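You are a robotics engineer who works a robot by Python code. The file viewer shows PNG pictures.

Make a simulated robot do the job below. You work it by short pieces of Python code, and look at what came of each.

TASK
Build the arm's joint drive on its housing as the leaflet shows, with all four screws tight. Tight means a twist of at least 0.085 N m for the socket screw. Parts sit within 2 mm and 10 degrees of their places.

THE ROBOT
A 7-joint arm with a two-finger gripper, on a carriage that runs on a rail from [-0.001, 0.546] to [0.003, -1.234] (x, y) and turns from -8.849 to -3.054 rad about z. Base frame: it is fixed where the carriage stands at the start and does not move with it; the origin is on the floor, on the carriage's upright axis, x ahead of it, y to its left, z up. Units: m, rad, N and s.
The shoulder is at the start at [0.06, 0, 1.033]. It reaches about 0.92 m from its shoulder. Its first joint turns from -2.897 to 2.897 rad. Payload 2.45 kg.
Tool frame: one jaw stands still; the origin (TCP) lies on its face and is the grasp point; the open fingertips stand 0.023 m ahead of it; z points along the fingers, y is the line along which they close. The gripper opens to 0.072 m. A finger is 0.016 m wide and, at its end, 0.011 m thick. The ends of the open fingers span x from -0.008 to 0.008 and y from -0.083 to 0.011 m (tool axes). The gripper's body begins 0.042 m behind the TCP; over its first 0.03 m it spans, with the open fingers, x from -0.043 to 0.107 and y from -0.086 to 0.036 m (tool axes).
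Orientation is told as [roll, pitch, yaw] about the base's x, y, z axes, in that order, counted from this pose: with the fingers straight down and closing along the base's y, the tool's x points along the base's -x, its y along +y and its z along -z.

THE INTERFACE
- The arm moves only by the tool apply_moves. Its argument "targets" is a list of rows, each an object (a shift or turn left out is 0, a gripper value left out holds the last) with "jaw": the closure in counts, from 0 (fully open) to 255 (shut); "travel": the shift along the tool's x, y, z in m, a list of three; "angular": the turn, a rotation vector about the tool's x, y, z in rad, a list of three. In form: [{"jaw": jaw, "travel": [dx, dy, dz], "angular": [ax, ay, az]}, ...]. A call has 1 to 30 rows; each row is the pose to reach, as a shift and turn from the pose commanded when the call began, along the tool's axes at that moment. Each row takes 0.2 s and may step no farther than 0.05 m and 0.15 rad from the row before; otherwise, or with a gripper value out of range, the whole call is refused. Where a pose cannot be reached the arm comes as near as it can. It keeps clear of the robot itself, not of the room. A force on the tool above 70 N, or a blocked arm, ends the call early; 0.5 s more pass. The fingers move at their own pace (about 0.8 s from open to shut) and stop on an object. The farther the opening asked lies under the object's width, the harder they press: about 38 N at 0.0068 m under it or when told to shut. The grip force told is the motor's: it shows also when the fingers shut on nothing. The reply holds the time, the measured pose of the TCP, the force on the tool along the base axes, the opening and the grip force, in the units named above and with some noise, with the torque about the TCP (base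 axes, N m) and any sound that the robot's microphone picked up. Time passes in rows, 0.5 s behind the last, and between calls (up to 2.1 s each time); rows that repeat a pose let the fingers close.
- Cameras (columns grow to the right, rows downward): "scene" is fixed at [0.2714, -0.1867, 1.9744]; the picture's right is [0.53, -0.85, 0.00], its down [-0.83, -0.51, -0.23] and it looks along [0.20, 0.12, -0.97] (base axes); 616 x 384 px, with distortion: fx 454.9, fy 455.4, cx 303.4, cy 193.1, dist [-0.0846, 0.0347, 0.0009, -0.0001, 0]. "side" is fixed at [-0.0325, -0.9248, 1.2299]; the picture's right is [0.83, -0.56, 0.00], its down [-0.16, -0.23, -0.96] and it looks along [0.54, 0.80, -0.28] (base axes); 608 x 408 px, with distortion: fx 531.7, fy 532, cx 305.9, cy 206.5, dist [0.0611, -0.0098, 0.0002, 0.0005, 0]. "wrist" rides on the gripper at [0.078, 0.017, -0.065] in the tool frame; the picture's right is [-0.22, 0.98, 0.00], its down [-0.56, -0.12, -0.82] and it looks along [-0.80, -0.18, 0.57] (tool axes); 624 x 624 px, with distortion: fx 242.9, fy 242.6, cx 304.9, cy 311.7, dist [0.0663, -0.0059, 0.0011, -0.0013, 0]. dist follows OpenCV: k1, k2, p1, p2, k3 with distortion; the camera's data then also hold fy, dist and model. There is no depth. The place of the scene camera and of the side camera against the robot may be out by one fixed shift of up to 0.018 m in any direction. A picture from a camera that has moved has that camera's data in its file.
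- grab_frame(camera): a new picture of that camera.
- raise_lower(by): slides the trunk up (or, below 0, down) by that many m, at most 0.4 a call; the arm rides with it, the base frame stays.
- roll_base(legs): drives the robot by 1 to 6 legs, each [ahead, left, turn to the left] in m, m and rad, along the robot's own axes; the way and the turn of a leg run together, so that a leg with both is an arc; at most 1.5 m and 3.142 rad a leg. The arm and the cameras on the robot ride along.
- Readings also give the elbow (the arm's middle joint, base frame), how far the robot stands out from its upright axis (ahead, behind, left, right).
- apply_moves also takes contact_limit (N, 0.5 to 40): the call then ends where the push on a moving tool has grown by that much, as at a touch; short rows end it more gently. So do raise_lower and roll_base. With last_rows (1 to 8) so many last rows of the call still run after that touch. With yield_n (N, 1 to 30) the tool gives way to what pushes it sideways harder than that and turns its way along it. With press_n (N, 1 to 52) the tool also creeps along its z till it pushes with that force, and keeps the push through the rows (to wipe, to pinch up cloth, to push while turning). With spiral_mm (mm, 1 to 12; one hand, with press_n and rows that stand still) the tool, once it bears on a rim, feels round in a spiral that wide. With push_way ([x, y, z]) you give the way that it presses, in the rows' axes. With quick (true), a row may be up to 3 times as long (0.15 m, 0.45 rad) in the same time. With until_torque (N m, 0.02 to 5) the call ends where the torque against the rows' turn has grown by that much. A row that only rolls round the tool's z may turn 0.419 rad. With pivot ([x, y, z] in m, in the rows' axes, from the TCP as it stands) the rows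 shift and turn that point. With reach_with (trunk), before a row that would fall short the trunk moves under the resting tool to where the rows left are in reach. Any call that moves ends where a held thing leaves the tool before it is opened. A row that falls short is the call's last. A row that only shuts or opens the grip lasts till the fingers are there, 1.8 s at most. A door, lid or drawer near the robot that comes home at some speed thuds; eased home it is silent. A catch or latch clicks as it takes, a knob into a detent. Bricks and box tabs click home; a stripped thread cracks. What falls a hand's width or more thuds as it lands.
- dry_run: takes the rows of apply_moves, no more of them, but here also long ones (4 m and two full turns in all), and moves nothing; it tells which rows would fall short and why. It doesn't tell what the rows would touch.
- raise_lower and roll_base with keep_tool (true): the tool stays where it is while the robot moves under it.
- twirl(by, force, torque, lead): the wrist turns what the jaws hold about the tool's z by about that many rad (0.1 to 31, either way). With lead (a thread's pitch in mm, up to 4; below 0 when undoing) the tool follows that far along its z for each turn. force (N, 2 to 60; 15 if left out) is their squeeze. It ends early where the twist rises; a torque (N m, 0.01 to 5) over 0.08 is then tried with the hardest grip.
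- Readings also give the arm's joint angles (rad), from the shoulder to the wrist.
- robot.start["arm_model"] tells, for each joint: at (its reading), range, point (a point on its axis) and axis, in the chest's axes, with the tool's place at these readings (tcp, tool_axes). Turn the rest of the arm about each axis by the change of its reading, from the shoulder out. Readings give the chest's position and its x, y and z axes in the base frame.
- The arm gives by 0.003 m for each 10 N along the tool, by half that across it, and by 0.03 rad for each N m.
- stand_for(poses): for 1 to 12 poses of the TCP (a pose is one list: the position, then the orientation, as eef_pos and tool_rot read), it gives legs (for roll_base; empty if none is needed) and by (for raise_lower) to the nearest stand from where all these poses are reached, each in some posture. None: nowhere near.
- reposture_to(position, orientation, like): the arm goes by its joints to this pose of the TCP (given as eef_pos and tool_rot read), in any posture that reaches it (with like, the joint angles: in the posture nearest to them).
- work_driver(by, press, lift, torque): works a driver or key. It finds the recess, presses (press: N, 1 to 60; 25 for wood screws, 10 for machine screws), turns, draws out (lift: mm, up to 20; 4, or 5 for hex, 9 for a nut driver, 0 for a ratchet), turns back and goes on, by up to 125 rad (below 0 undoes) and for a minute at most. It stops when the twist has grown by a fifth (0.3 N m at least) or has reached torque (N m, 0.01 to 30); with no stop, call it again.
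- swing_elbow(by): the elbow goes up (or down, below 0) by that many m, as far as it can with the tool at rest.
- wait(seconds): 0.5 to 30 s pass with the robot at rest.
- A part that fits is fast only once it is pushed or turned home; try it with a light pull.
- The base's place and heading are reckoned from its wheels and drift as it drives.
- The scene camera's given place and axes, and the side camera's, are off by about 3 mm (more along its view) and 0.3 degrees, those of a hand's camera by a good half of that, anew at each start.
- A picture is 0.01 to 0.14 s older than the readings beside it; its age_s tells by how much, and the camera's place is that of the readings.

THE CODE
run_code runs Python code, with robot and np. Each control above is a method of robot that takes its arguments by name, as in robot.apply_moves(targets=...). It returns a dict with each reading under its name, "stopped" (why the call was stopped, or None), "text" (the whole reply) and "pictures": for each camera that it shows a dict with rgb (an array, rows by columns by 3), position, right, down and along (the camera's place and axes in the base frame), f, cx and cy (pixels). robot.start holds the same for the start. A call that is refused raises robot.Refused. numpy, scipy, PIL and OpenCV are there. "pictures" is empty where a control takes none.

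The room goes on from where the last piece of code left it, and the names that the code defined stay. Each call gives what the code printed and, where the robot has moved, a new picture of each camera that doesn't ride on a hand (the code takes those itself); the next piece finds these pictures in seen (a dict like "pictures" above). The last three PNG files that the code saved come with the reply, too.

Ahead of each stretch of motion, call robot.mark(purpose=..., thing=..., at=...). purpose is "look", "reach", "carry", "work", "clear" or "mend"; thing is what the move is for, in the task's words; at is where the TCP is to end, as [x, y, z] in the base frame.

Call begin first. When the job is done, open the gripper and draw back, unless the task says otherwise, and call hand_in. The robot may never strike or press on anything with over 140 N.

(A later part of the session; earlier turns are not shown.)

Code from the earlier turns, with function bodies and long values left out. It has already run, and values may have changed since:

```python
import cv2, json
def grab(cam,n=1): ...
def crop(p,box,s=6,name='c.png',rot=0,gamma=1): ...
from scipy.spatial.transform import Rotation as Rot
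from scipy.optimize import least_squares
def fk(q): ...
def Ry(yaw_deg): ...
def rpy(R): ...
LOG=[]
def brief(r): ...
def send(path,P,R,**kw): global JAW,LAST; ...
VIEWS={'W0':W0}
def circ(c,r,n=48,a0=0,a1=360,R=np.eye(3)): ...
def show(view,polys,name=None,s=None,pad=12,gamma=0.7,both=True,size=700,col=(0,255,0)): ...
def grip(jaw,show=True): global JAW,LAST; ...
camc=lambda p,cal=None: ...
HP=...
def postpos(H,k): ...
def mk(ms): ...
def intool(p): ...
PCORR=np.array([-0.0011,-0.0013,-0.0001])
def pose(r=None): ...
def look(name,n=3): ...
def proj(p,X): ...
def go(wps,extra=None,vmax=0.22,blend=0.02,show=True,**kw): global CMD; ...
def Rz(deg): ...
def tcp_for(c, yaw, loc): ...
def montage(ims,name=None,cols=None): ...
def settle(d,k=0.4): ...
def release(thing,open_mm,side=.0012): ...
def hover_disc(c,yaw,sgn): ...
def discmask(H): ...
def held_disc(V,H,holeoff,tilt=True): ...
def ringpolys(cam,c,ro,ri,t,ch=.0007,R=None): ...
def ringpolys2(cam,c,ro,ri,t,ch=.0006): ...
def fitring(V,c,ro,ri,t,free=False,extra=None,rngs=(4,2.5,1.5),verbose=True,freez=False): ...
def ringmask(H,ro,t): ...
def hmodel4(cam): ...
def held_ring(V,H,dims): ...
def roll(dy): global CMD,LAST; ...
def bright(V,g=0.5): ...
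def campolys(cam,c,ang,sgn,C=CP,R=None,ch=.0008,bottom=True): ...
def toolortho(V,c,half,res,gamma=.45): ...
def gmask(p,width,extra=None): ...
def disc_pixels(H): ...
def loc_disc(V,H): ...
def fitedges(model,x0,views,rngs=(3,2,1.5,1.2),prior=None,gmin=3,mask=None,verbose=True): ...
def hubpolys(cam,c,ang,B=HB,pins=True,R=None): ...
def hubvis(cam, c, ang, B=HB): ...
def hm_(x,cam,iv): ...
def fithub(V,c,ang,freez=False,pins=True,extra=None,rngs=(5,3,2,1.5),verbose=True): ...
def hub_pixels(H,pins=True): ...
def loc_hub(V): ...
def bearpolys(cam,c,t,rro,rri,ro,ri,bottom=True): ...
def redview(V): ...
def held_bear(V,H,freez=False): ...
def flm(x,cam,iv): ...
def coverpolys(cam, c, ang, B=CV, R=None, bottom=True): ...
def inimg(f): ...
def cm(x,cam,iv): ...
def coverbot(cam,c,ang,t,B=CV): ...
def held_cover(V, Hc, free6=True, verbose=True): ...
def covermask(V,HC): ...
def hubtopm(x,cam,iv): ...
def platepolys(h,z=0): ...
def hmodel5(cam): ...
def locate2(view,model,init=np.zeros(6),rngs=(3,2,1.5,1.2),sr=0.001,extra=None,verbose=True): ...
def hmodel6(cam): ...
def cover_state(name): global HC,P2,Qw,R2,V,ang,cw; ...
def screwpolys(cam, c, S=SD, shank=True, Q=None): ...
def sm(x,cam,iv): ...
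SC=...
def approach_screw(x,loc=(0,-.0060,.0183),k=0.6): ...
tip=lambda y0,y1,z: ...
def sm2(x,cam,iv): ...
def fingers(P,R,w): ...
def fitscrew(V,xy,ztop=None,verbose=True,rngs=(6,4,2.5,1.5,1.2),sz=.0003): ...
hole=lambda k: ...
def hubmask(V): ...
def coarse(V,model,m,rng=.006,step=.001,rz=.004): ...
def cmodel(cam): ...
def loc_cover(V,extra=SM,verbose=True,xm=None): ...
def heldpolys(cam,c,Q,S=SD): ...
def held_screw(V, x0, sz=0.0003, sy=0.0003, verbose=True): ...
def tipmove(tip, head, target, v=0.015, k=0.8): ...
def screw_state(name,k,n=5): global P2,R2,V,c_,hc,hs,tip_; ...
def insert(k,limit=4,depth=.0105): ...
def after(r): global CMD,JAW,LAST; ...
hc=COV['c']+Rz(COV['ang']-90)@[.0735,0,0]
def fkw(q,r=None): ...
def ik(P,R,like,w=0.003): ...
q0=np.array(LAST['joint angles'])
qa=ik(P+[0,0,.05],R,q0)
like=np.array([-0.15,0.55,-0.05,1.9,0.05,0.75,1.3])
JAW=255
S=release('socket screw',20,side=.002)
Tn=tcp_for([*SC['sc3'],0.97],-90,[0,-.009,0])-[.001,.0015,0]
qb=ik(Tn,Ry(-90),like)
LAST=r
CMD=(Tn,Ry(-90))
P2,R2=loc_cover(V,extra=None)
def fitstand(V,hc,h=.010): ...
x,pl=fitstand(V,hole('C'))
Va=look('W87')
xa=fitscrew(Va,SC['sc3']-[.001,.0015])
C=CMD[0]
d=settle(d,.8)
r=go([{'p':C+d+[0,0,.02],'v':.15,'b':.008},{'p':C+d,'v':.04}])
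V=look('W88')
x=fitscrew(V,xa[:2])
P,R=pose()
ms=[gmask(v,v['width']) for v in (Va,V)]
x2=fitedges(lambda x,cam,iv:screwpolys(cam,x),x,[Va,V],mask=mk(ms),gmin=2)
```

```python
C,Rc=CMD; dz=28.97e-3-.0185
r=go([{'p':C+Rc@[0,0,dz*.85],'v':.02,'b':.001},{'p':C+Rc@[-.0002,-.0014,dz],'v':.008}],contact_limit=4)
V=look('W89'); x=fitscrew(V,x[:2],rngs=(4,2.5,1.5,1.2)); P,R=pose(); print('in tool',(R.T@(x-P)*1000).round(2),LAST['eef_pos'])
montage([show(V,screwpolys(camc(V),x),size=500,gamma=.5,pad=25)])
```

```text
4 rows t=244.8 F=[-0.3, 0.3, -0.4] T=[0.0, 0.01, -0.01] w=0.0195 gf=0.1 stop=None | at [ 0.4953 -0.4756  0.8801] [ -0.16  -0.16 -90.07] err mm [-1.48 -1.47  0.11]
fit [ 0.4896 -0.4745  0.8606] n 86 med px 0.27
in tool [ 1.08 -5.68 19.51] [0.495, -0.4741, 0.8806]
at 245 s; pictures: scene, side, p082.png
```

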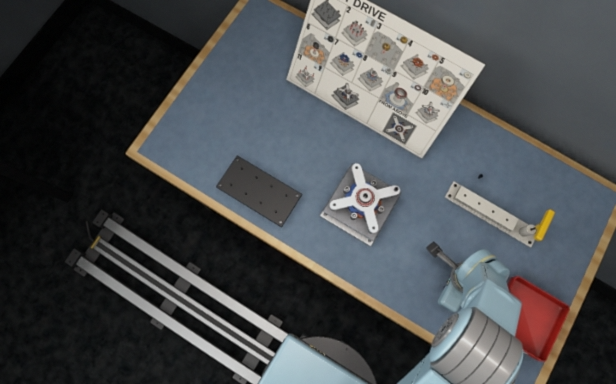

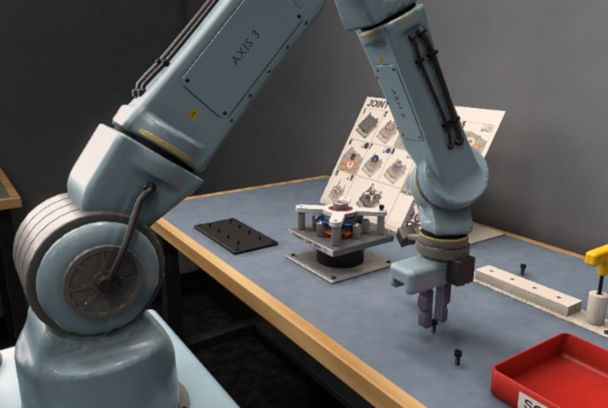

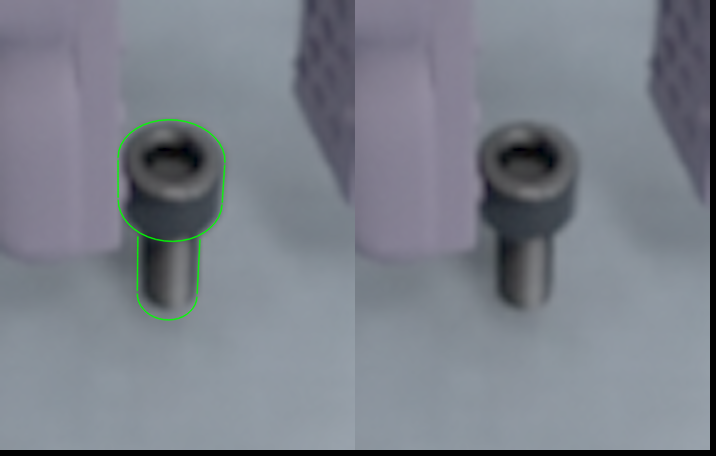

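```python
C,Rc=CMD
r=go([{'p':C+Rc@[.0007,-.0014,.0012],'v':.008}],extra=[JAW,255,255,255])
V=look('W90'); hs,c_,tip_,pl=held_screw(V,[0,-.0043,.0188,0,0]); print((hs[:3]*1000).round(2),np.degrees(hs[3:]).round(1),LAST['eef_pos'])
montage([show(V,pl,size=500,gamma=.5,pad=20)])
```

```text
6 rows t=246.4 F=[0.6, -0.7, 1.3] T=[-0.01, -0.01, 0.0] w=0.0085 gf=38.0 stop=None | at [ 0.4945 -0.4747  0.8803] [ -0.07  -0.19 -90.03] err mm [-0.89 -1.31  1.54]
fit [-0.     -0.0042  0.0189 -0.0009  0.0221] n 79 med px 0.18
[-0.01 -4.18 18.89] [-0.1  1.3] [0.4956, -0.4732, 0.8795]
at 246 s; pictures: scene, side, p083.png
```

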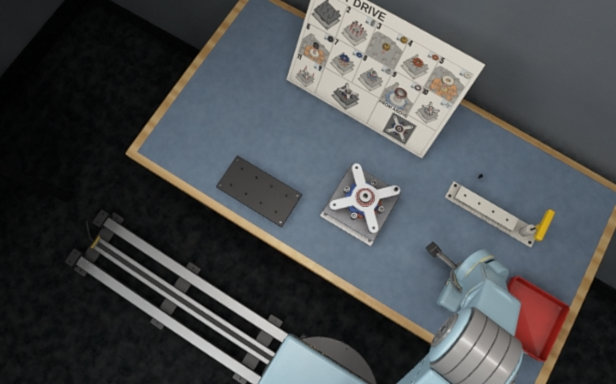

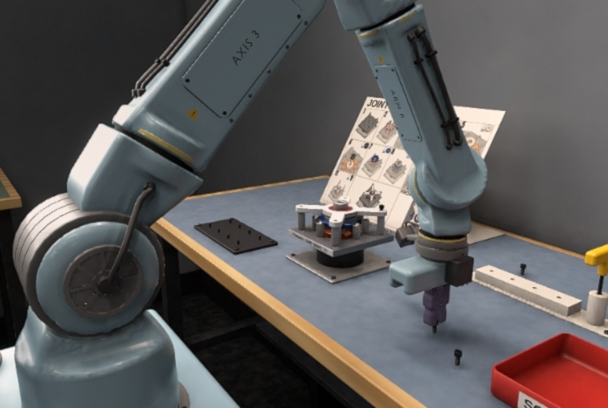

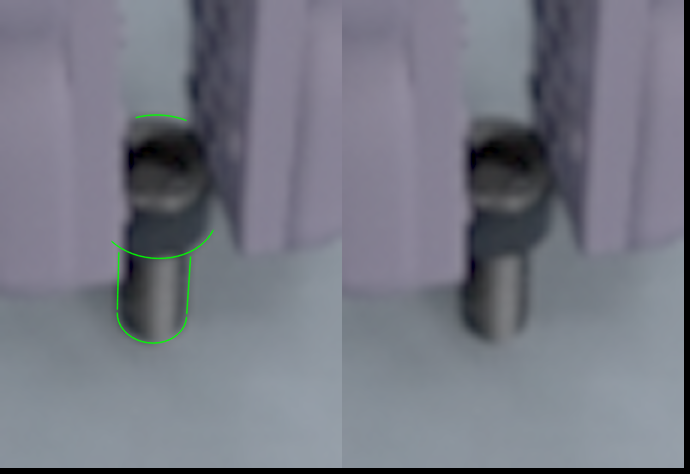

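```python
def carry_screw(k,yaw,off=np.array([.001,.0015,-.0005]),via=None):
    tipt=hs[:3]+.020*np.array([hs[3],hs[4],1]); T=tcp_for(hole(k)+[0,0,.0035],yaw,tipt)-off
    robot.mark(purpose='carry',thing='socket screw',at=(T-[0,0,.013]).round(4).tolist())
    C=CMD[0]; y0=rpy(CMD[1])[2]; zt=1.005; u=(T-C)[:2]; L=np.linalg.norm(u); u/=L
    mid=np.r_[C[:2]+u*min(.10,L*.45),zt] if via is None else np.array(via)
    return go([{'p':C+[0,0,.03],'v':.08,'b':.01},{'p':mid,'R':Ry(y0+(yaw-y0)*.45),'b':.04},{'p':np.r_[T[:2],zt],'R':Ry(yaw),'b':.008},{'p':T,'v':.04}])
r=carry_screw('A',45); print(LAST['joint angles'],LAST['elbow'])
montage([screw_state('W91','A'),show(V,cmodel(camc(V)),size=600,both=False)])
```

```text
24 rows t=251.7 F=[0.1, 0.0, -0.9] T=[0.01, -0.01, 0.01] w=0.0085 gf=37.9 stop=None | at [ 0.484  -0.1405  0.9881] [ 0.01  0.07 45.08] err mm [-1.1   0.05  0.13]
[-0.272, 0.578, 0.435, 1.761, -0.578, 1.018, -0.211] [0.296, -0.3346, 1.351]
coarse [[0.0, 1.0, 1.0], [1.0, 1.0, 0.0], [2.0, 1.0, -1.0]] [4.78 4.77 4.59]
fit [ 0.002   0.0016  0.0002  0.0003 -0.     -0.0089] n 203 med px 0.21
fit [-0.0001 -0.0042  0.019  -0.0025  0.0375] n 74 med px 0.21
in tool [-0.05 -4.16 18.99] [-0.1  2.1] | tip - hole [-0.6  -0.    4.24] head - hole [-0.09 -0.56 24.23] | true-fk [2.  1.6 0.2]
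at 252 s; pictures: scene, side, p084.png
```

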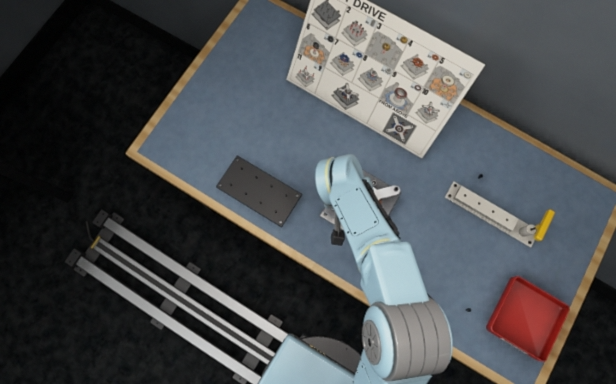

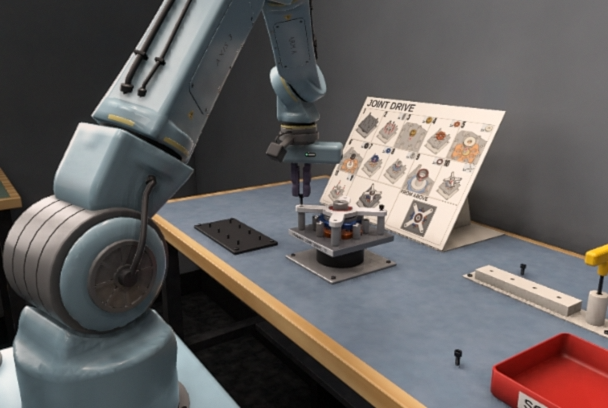

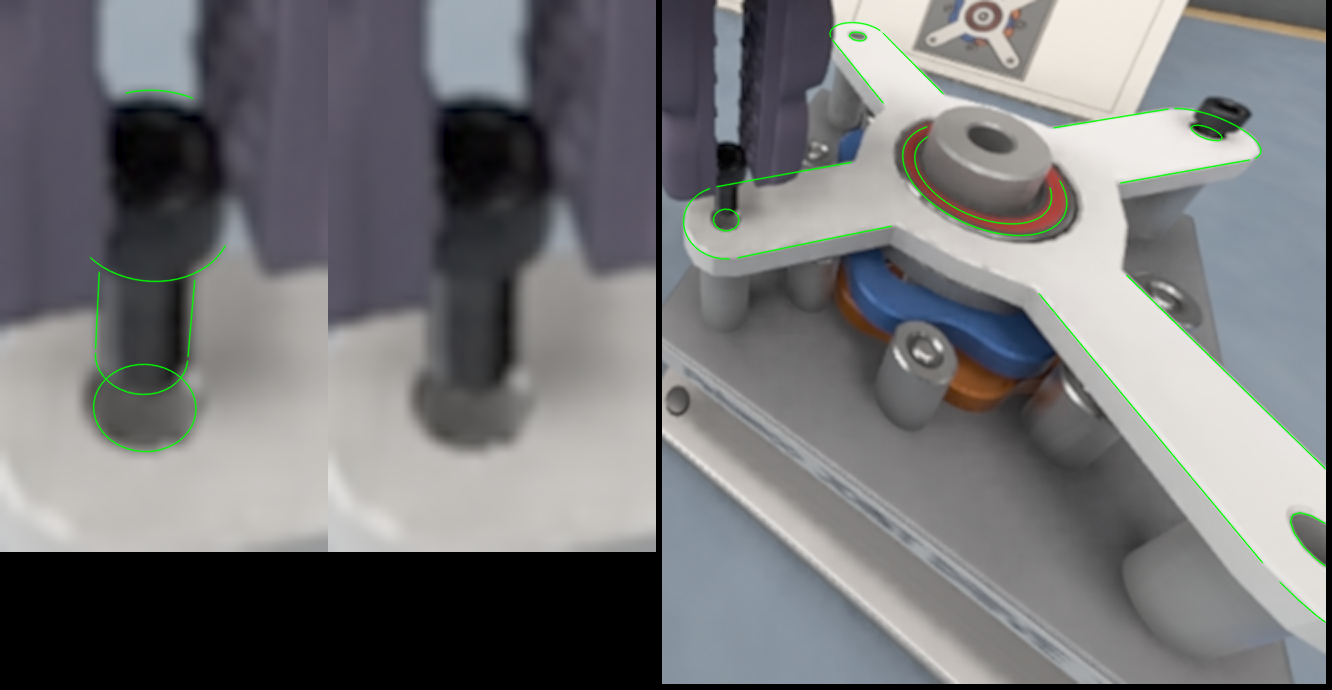

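```python
def insert(k,limit=4,depth=.0105):
    ref=tip_.copy(); ref[:2]=.7*tip_[:2]+.3*c_[:2]
    d=hc-ref; C=CMD[0]; gap=-d[2]; l=np.array([d[0],d[1],0])
    return go([{'p':C+l+[0,0,-gap*.4],'v':.008,'b':.0003},{'p':C+l+[0,0,-gap-.002],'v':.009,'b':.0003},{'p':C+l+[0,0,-gap-depth],'v':.011}],contact_limit=limit)
hs_free=hs.copy()
r=insert('A')
def seat_state(name):
    global V,P2,R2,c_
    V=look(name,4); P2,R2=loc_cover(V); c_=P2+R2@hs_free[:3]
    print('head - hole (by the hand)',((c_-hc)*1000).round(2),'| true-fk',((P2-pose()[0])*1000).round(1))
    return crop(V,(265,215,325,280),8,None,rot=2,gamma=.6)
montage([seat_state('W92')])
```

```text
8 rows t=253.8 F=[0.3, 0.4, -2.3] T=[-0.01, 0.01, 0.02] w=0.0076 gf=37.4 stop=stopped in row 8: the force on the tool changed by as much as was asked; the commanded pose now lies on the row's line, as far along as the tool got | at [ 0.4832 -0.1414  0.9761] [ 0.2   0.11 45.06] err mm [-2.36 -1.    2.86]
coarse [[1.0, 1.0, 0.0], [2.0, 1.0, -1.0], [0.0, 1.0, 1.0]] [4.81 4.76 4.6 ]
fit [ 0.0022  0.0014 -0.0006  0.0001  0.0001 -0.0027] n 185 med px 0.25
head - hole (by the hand) [-0.8  -1.6  11.38] | true-fk [ 2.2  1.4 -0.6]
at 254 s; pictures: scene, side, p085.png
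```

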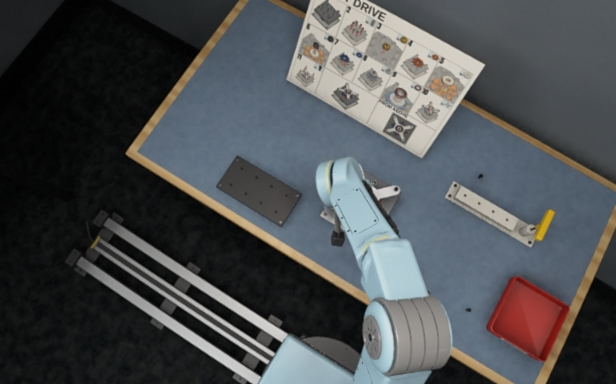

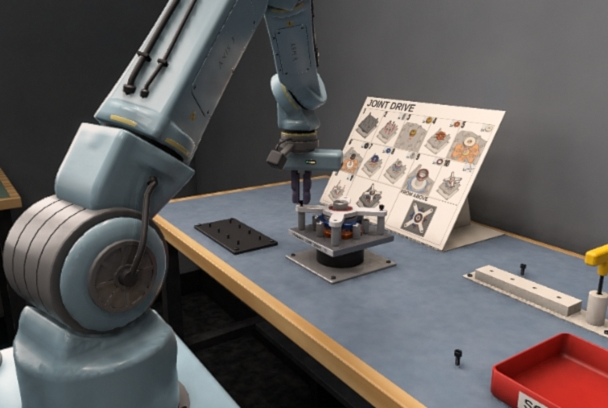

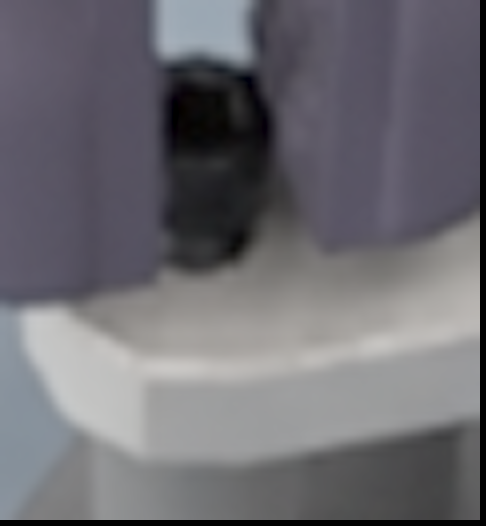

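```python
print(LOG[-1])
box=(268,222,318,272)
montage([crop(VIEWS[k],box,11,None,rot=2,gamma=.45) for k in('W91','W92','W82')])
cam=camc(V); pl=screwpolys(cam,hole('A')+[0,0,.0102],shank=False)+[circ(hole('A'),.0033)]
S2=grab('side',8); cs=camc(S2); uv=proj(cs,np.array([hc]))[0]; b=(int(uv[0])-25,int(uv[1])-30,int(uv[0])+25,int(uv[1])+20)
montage([show(V,pl,size=560,gamma=.45,pad=12),crop(cs,b,11,None,gamma=.7)])
montage([show(V,cmodel(camc(V))+hmodel5(camc(V)),size=1200,both=False)])
```

```text
time_s: 253.8
eef_pos: [0.485, -0.1404, 0.9771]
tool_rot: [0.004, 0.001, 0.787]
ft_force: [0.3, 0.4, -2.3]
ft_torque: [-0.01, 0.01, 0.02]
width: 0.0076
finger_force: 37.4
joint angles: [-0.274, 0.593, 0.429, 1.777, -0.574, 0.983, -0.195]
elbow: [0.3037, -0.3345, 1.3489]
joints allow a turn about the tool's z of: [5.585, -3.142]
trunk travel left (down, up): [-0.513, 0.077]
robot x, y, heading: [0.0023, -0.4198, 0.004]
stands out: [0.556, 0.228, 1.175, 1.026]
chest position: [0.0004, -0.4189, 1.0299]
chest axes: [[1.0, 0.0039, -0.0001], [-0.0039, 1.0, -0.0001], [0.0001, 0.0001, 1.0]]
stopped in row 8: the force on the tool changed by as much as was asked; the commanded pose now lies on the row's line, as far along as the tool got
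at 254 s; pictures: p086.png, p087.png, p088.png
```

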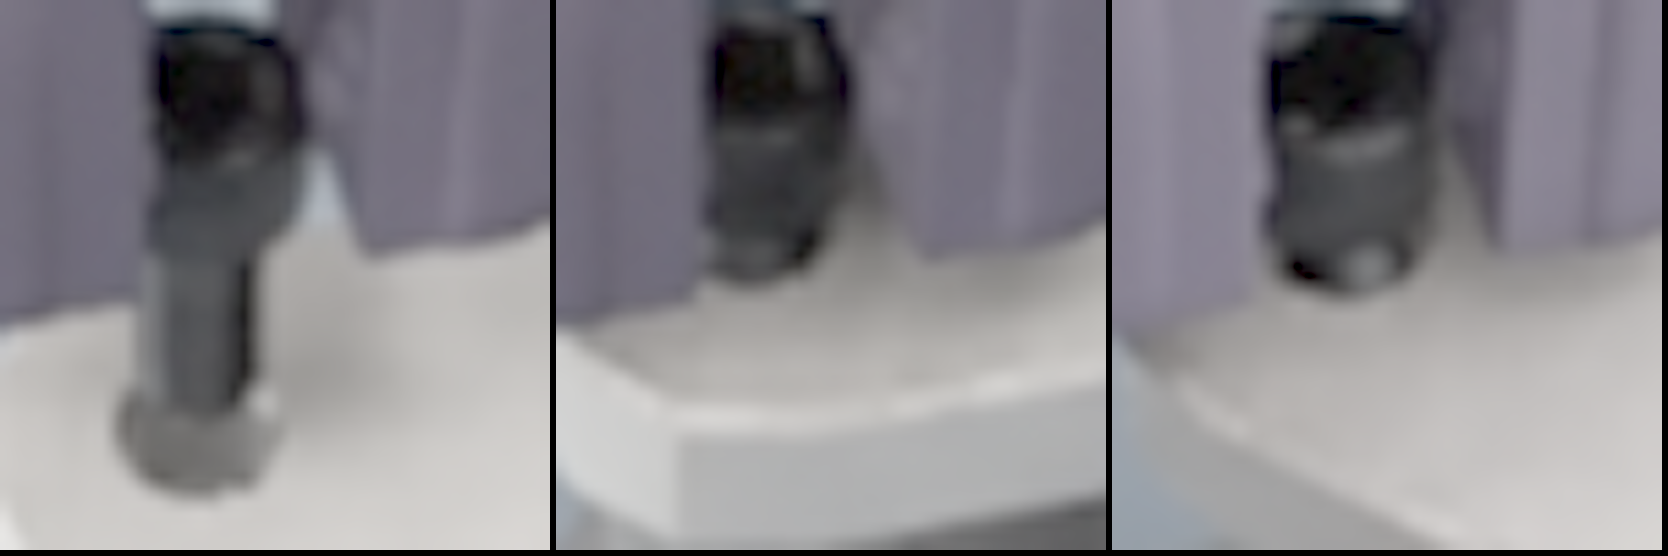

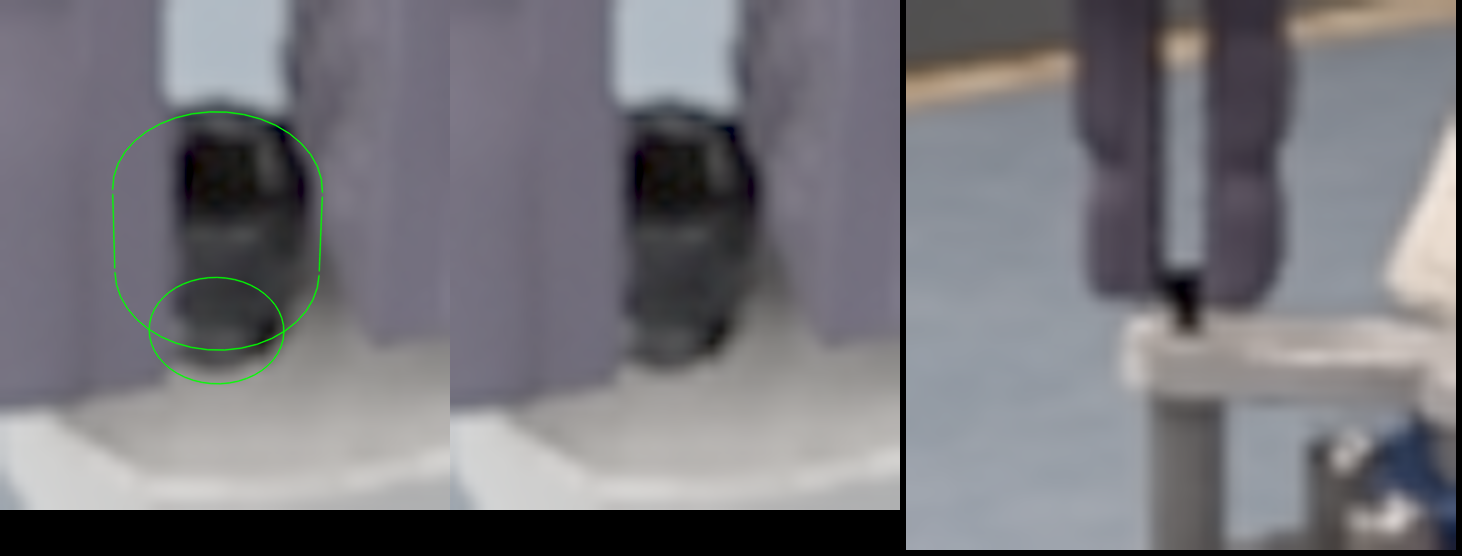

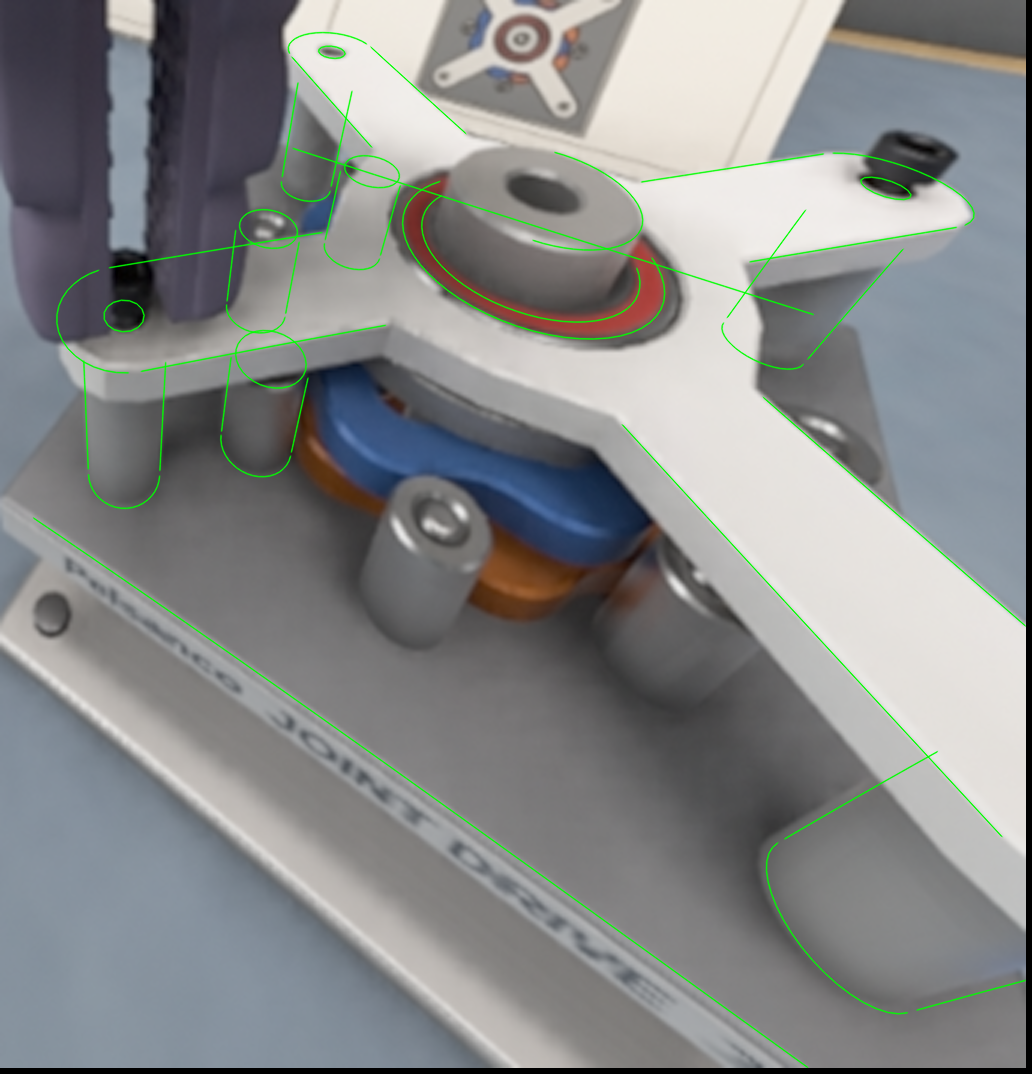

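```python
def start_turn(k,deg,down=.0016,step=.14):
    global CMD
    P,R=intool(V); C,Rc=CMD; arm=P-postpos(HP,k); arm[2]=0; n=int(np.ceil(np.radians(deg)/step))+1
    s=np.r_[0,np.cumsum(np.r_[.5,np.ones(n-2),.5])]/(n-1); path=[]
    for u in s[1:]:
        Q=Rz(-deg*u); path.append((C+Q@arm-arm-[0,0,(down-deg/360*.001)*min(1,u*6)+deg/360*.001*u],Q@Rc,JAW))
    robot.mark(purpose='work',thing='socket screw',at=path[-1][0].round(4).tolist())
    r=send(path,C,Rc,until_torque=0.15); CMD=(path[-1][0],path[-1][1]) if not r['stopped'] else pose()
    print(brief(r),pose()[0],rpy(pose()[1]),r['joint angles'],r['elbow']); return r
r=start_turn('A',135)
V=look('W93',4); P2,R2=loc_cover(V); print('post axis in tool',(R2.T@(hole('A')+[0,0,.010]-P2)*1000).round(2))
cam=camc(V); pl=screwpolys(cam,hole('A')+[0,0,.0102],shank=False)+[circ(hole('A'),.0033)]
montage([show(V,pl,size=560,gamma=.45,pad=12),crop(V,(0,0,624,624),1,None,rot=2)])
```

```text
t=257.8 F=[1.6, 4.6, -1.8] T=[0.18, 0.05, -0.02] w=0.0076 gf=37.5 stop=None [ 0.4908 -0.1402  0.9755] [  0.1799   0.2346 -90.2983] [-0.707, 0.576, -0.194, 1.756, -0.106, 0.955, 1.77] [0.2555, -0.26, 1.353]
coarse [[2.0, 1.0, 0.0], [3.0, 0.0, -1.0], [1.0, 2.0, 1.0]] [5.31 5.17 5.1 ]
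fit [ 0.0019  0.0014 -0.0003  0.003  -0.0032 -0.0039] n 202 med px 0.31
post axis in tool [-3.05 -4.11 20.06]
at 258 s; pictures: scene, side, p089.png
```

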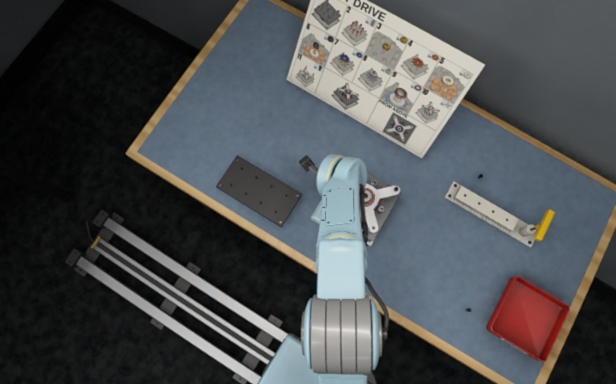

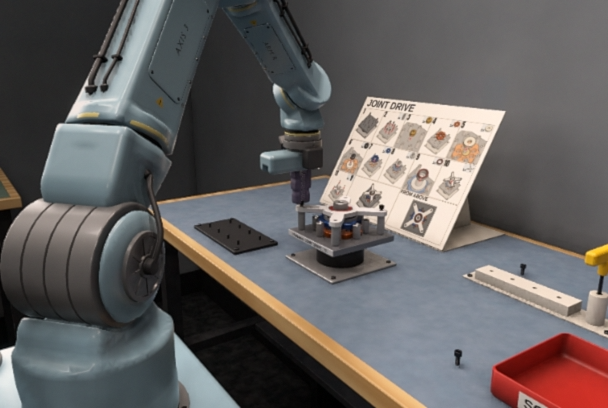

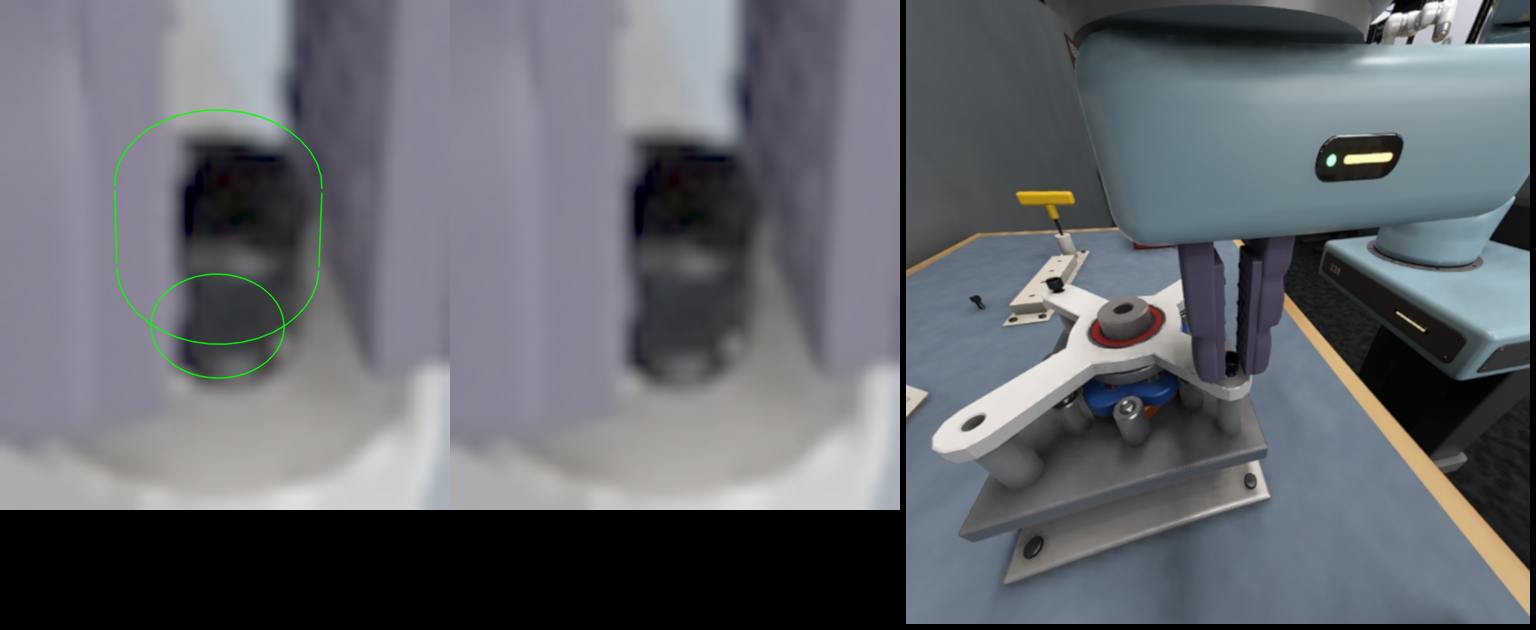

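```python
x4=np.mean([fitscrew(VIEWS[k],[.4541,-.5471],verbose=False) for k in('W87','W88','W89')],0); print(x4)
S=release('socket screw',20,side=.002)
Th=x4-Ry(-90)@[0,-.0080,.031]; Th[:2]+=[.001,.001]
robot.mark(purpose='reach',thing='socket screw',at=(Th-[.003,0,.012]).round(4).tolist())
r=go([{'p':S+[0,0,.002],'v':.03,'b':.001},{'p':np.r_[S[:2],1.0],'v':.10,'b':.01},{'p':np.r_[S[0]-.012,S[1]-.17,1.0],'R':Ry(-90),'b':.05},{'p':Th+[0,0,.03],'b':.02},{'p':Th,'v':.04}])
V=look('W94'); x=fitscrew(V,x4[:2]); P,R=pose(); print('in tool',(R.T@(x-P)*1000).round(2),LAST['eef_pos'])
montage([show(V,screwpolys(camc(V),x),size=500,gamma=.5,pad=25),crop(V,(0,0,624,624),1,None,rot=2)])
```

```text
[ 0.454  -0.5467  0.8607]
18 rows t=262.8 F=[0.3, 0.2, 0.7] T=[-0.01, -0.02, 0.0] w=0.0194 gf=0.1 stop=None | at [ 0.4622 -0.5466  0.8918] [ -0.1    0.02 -89.9 ] err mm [-0.83 -0.91  0.09]
fit [ 0.4547 -0.547   0.8606] n 95 med px 0.26
in tool [-0.39 -7.44 31.18] [0.4634, -0.5447, 0.8921]
at 263 s; pictures: scene, side, p090.png
```

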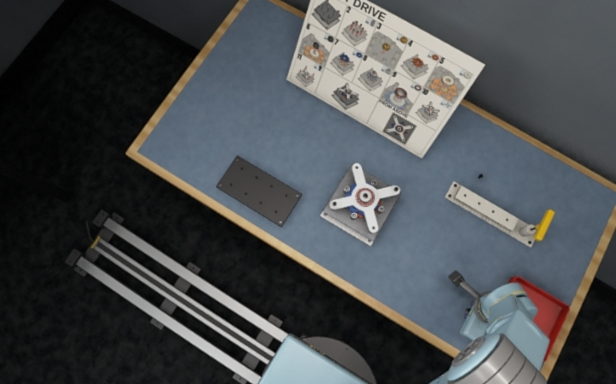

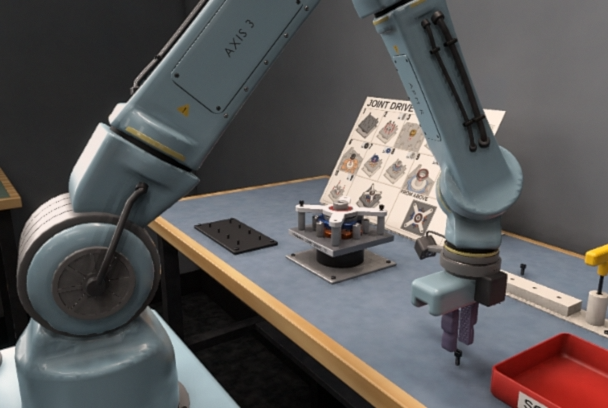

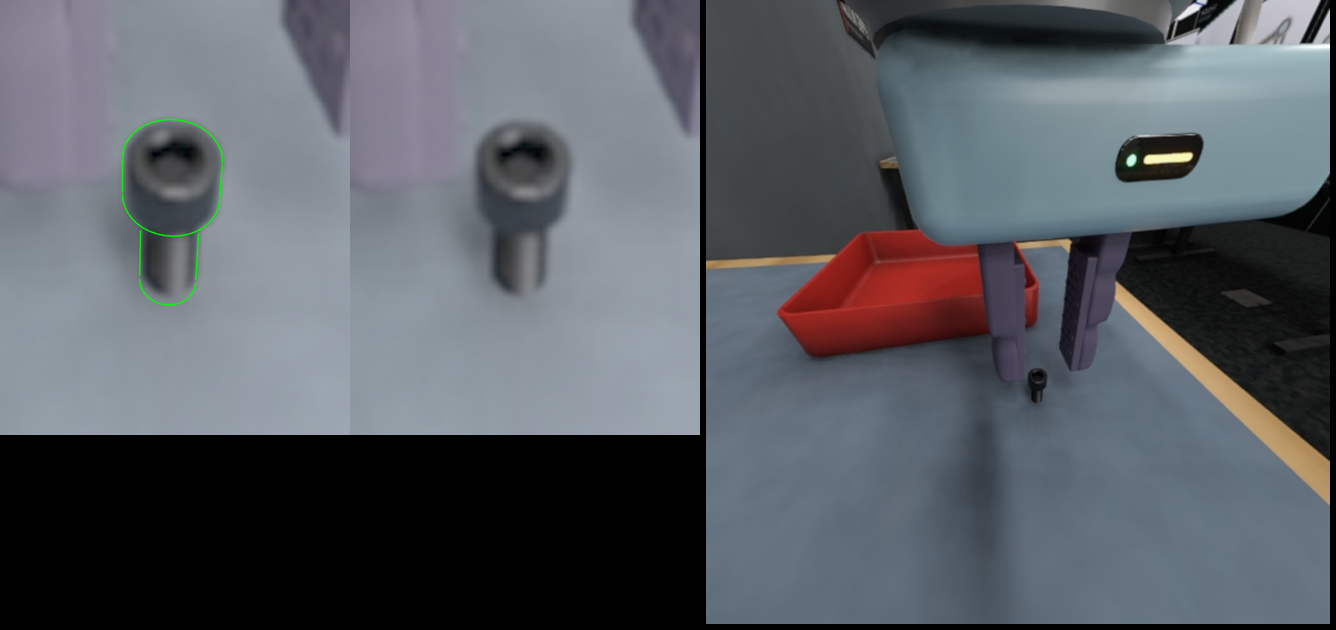

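```python
def sink_screw(loc,name):
    global V,x
    C,Rc=CMD; dz=loc[2]-.0180
    r=go([{'p':C+Rc@[loc[0]+.0003,0,dz-.0018],'v':.02,'b':.001},{'p':C+Rc@[loc[0]+.0003,loc[1]+.0048,dz],'v':.008}],contact_limit=4)
    V=look(name); x=fitscrew(V,x[:2],rngs=(4,2.5,1.5,1.2)); P,R=pose(); print('in tool',(R.T@(x-P)*1000).round(2),LAST['eef_pos'])
    montage([show(V,screwpolys(camc(V),x),size=500,gamma=.5,pad=25)])
sink_screw(R.T@(x-P),'W95')
```

```text
5 rows t=264.1 F=[0.1, -0.2, -0.1] T=[-0.04, 0.03, 0.02] w=0.0194 gf=0.0 stop=None | at [ 0.4577 -0.5476  0.8778] [ -0.23   0.04 -90.08] err mm [-2.61 -1.8  -0.67]
fit [ 0.4531 -0.5474  0.8607] n 79 med px 0.45
in tool [ 0.13 -4.61 17.18] [0.4602, -0.5462, 0.8778]
at 264 s; pictures: scene, side, p091.png
```

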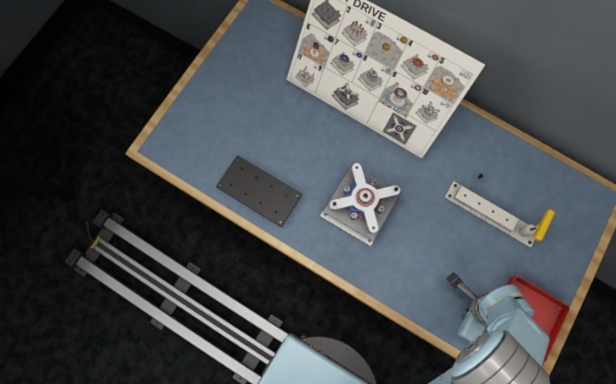

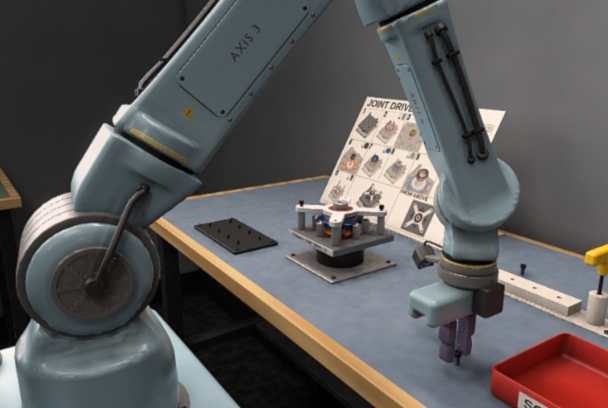

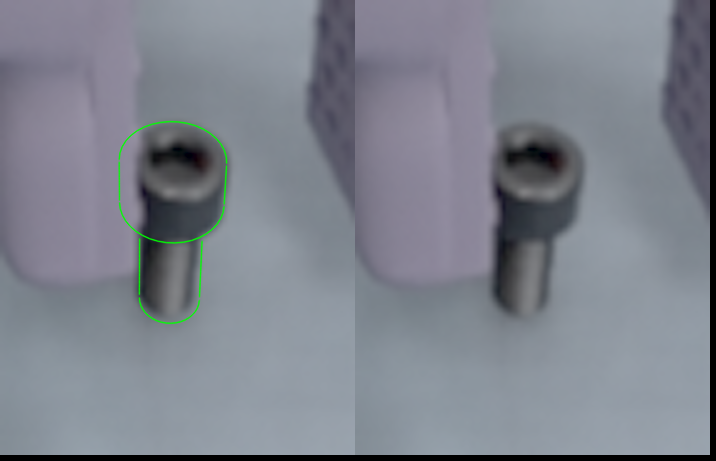

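```python
grip(255)
V=look('W96'); hs,c_,tip_,pl=held_screw(V,[0,-.0043,.0178,0,0]); print((hs[:3]*1000).round(2),np.degrees(hs[3:]).round(1))
assert 0.007<LAST['width']<0.0105 and abs(hs[4])<.09
r=carry_screw('B',45,off=np.array([.0012,.0012,0])); print(LAST['joint angles'],LAST['elbow'])
def headmask(V,ks):
    cam=camc(V); M=np.zeros((624,624),np.uint8)
    for k in ks:
        pts=np.r_[circ(hole(k)+[0,0,.012],.0065),circ(hole(k),.0055)]
        if ((pts-cam['position'])@cam['along']>.02).all(): cv2.fillConvexPoly(M,cv2.convexHull(np.clip(proj(cam,pts),-3000,3000).astype(np.int32)),1)
    return M>0
INS=['C','A']; _hm=hubmask
def hubmask(V): return _hm(V)|headmask(V,INS)
montage([screw_state('W97','B'),show(V,cmodel(camc(V)),size=600,both=False)])
```

```text
grip t=264.9 F=[-0.1, -0.8, -0.3] T=[-0.03, -0.02, 0.04] w=0.0084 gf=37.1 stop=None
fit [-0.0003 -0.0044  0.0178  0.0073  0.0381] n 77 med px 0.1
[-0.31 -4.38 17.79] [0.4 2.2]
24 rows t=270.1 F=[0.5, 0.0, 0.5] T=[0.01, 0.0, 0.0] w=0.0084 gf=37.8 stop=None | at [ 0.4841 -0.2457  0.9863] [-0.14 -0.15 44.89] err mm [-1.12 -1.24 -0.08]
[-0.091, 0.473, 0.386, 1.946, -0.487, 0.892, -0.393] [0.2722, -0.3827, 1.3735]
coarse [[1.0, 1.0, -1.0], [1.0, 0.0, 0.0], [1.0, 2.0, -1.0]] [5.72 5.61 5.59]
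fit [ 0.0009  0.0014 -0.0009 -0.0001  0.001  -0.0021] n 78 med px 0.23
fit [-0.0003 -0.0044  0.0178  0.0073  0.0512] n 77 med px 0.2
in tool [-0.29 -4.36 17.84] [0.4 2.9] | tip - hole [-1.46 -1.26  2.5 ] head - hole [-0.69 -1.89 22.48] | true-fk [ 0.9  1.4 -0.9]
at 270 s; pictures: scene, side, p092.png
```

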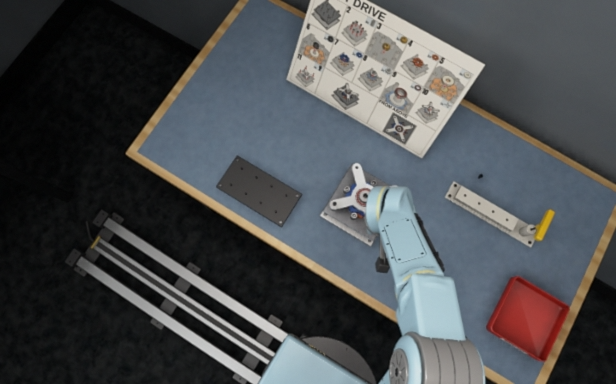

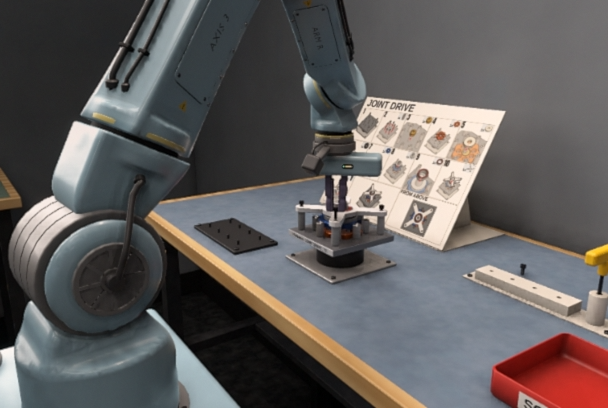

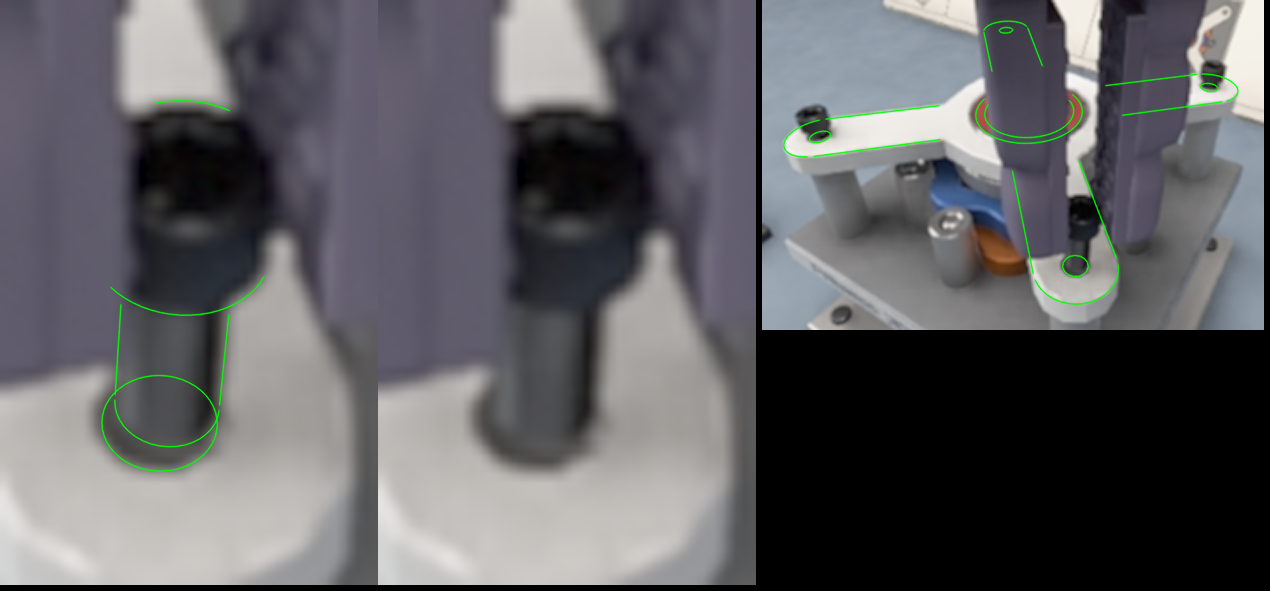

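```python
ref=.7*tip_+.3*c_; l=hc-ref; l[2]=-.0005; C=CMD[0]
r=go([{'p':C+l,'v':.008}])
hs_free=hs.copy()
montage([screw_state('W98','B')])
```

```text
2 rows t=270.8 F=[-0.2, 0.3, -0.3] T=[-0.01, 0.0, -0.01] w=0.0084 gf=38.2 stop=None | at [ 0.4846 -0.2433  0.9862] [-0.15 -0.13 45.01] err mm [-1.8  -0.31  0.33]
coarse [[2.0, 1.0, -1.0], [1.0, 0.0, 0.0], [1.0, 1.0, 0.0]] [5.43 5.42 5.23]
fit [ 0.0014  0.0011 -0.0008  0.0004  0.0018 -0.004 ] n 89 med px 0.25
fit [-0.0004 -0.0043  0.0179  0.004   0.0471] n 75 med px 0.13
in tool [-0.36 -4.34 17.89] [0.2 2.7] | tip - hole [-0.36  0.82  2.43] head - hole [ 0.33  0.21 22.41] | true-fk [ 1.4  1.1 -0.8]
at 271 s; pictures: scene, side, p093.png
```

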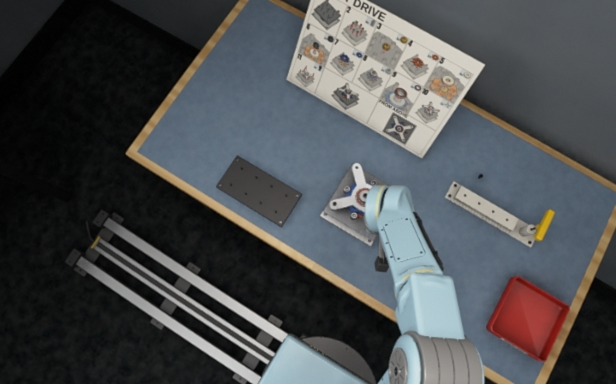

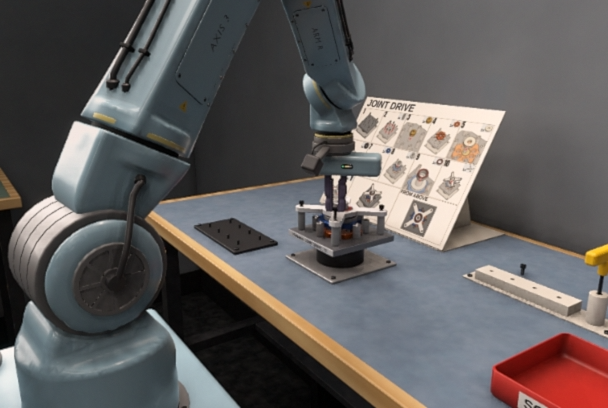

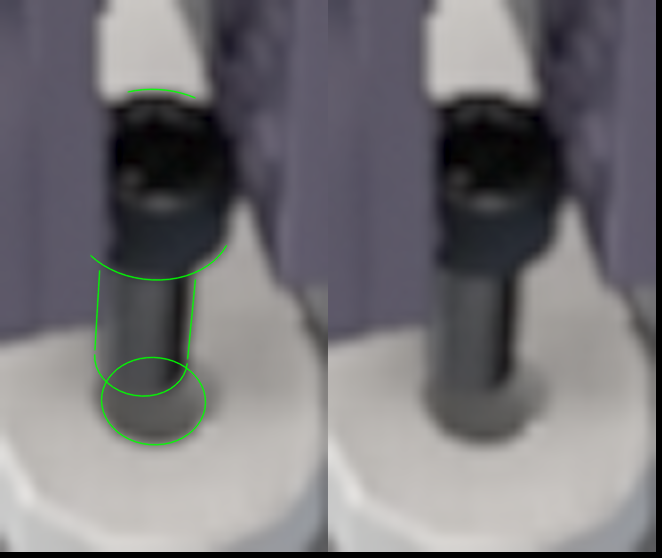

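```python
hc0=hc.copy(); hc=hc0+[.0003,.0005,0]; r=insert('B',depth=.010); hc=hc0
a=seat_state('W99'); cam=camc(V); pl=screwpolys(cam,hole('B')+[0,0,.0104],shank=False)+[circ(hole('B'),.0033)]
montage([show(V,pl,size=560,gamma=.45,pad=12)])
```

```text
7 rows t=272.9 F=[0.0, -0.3, -0.8] T=[0.03, -0.02, 0.02] w=0.0079 gf=38.0 stop=stopped in row 7: the force on the tool changed by as much as was asked; the commanded pose now lies on the row's line, as far along as the tool got | at [ 0.4847 -0.2445  0.9759] [-0.11 -0.19 44.92] err mm [-2.22 -1.44  2.46]
coarse [[1.0, 2.0, -1.0], [-1.0, -5.0, 3.0], [1.0, 0.0, 0.0]] [5.62 5.62 5.6 ]
fit [ 0.0011  0.0012 -0.0006  0.0002  0.0024 -0.0015] n 71 med px 0.31
head - hole (by the hand) [ 0.12 -0.94 12.31] | true-fk [ 1.2  1.2 -0.6]
at 273 s; pictures: scene, side, p094.png
```

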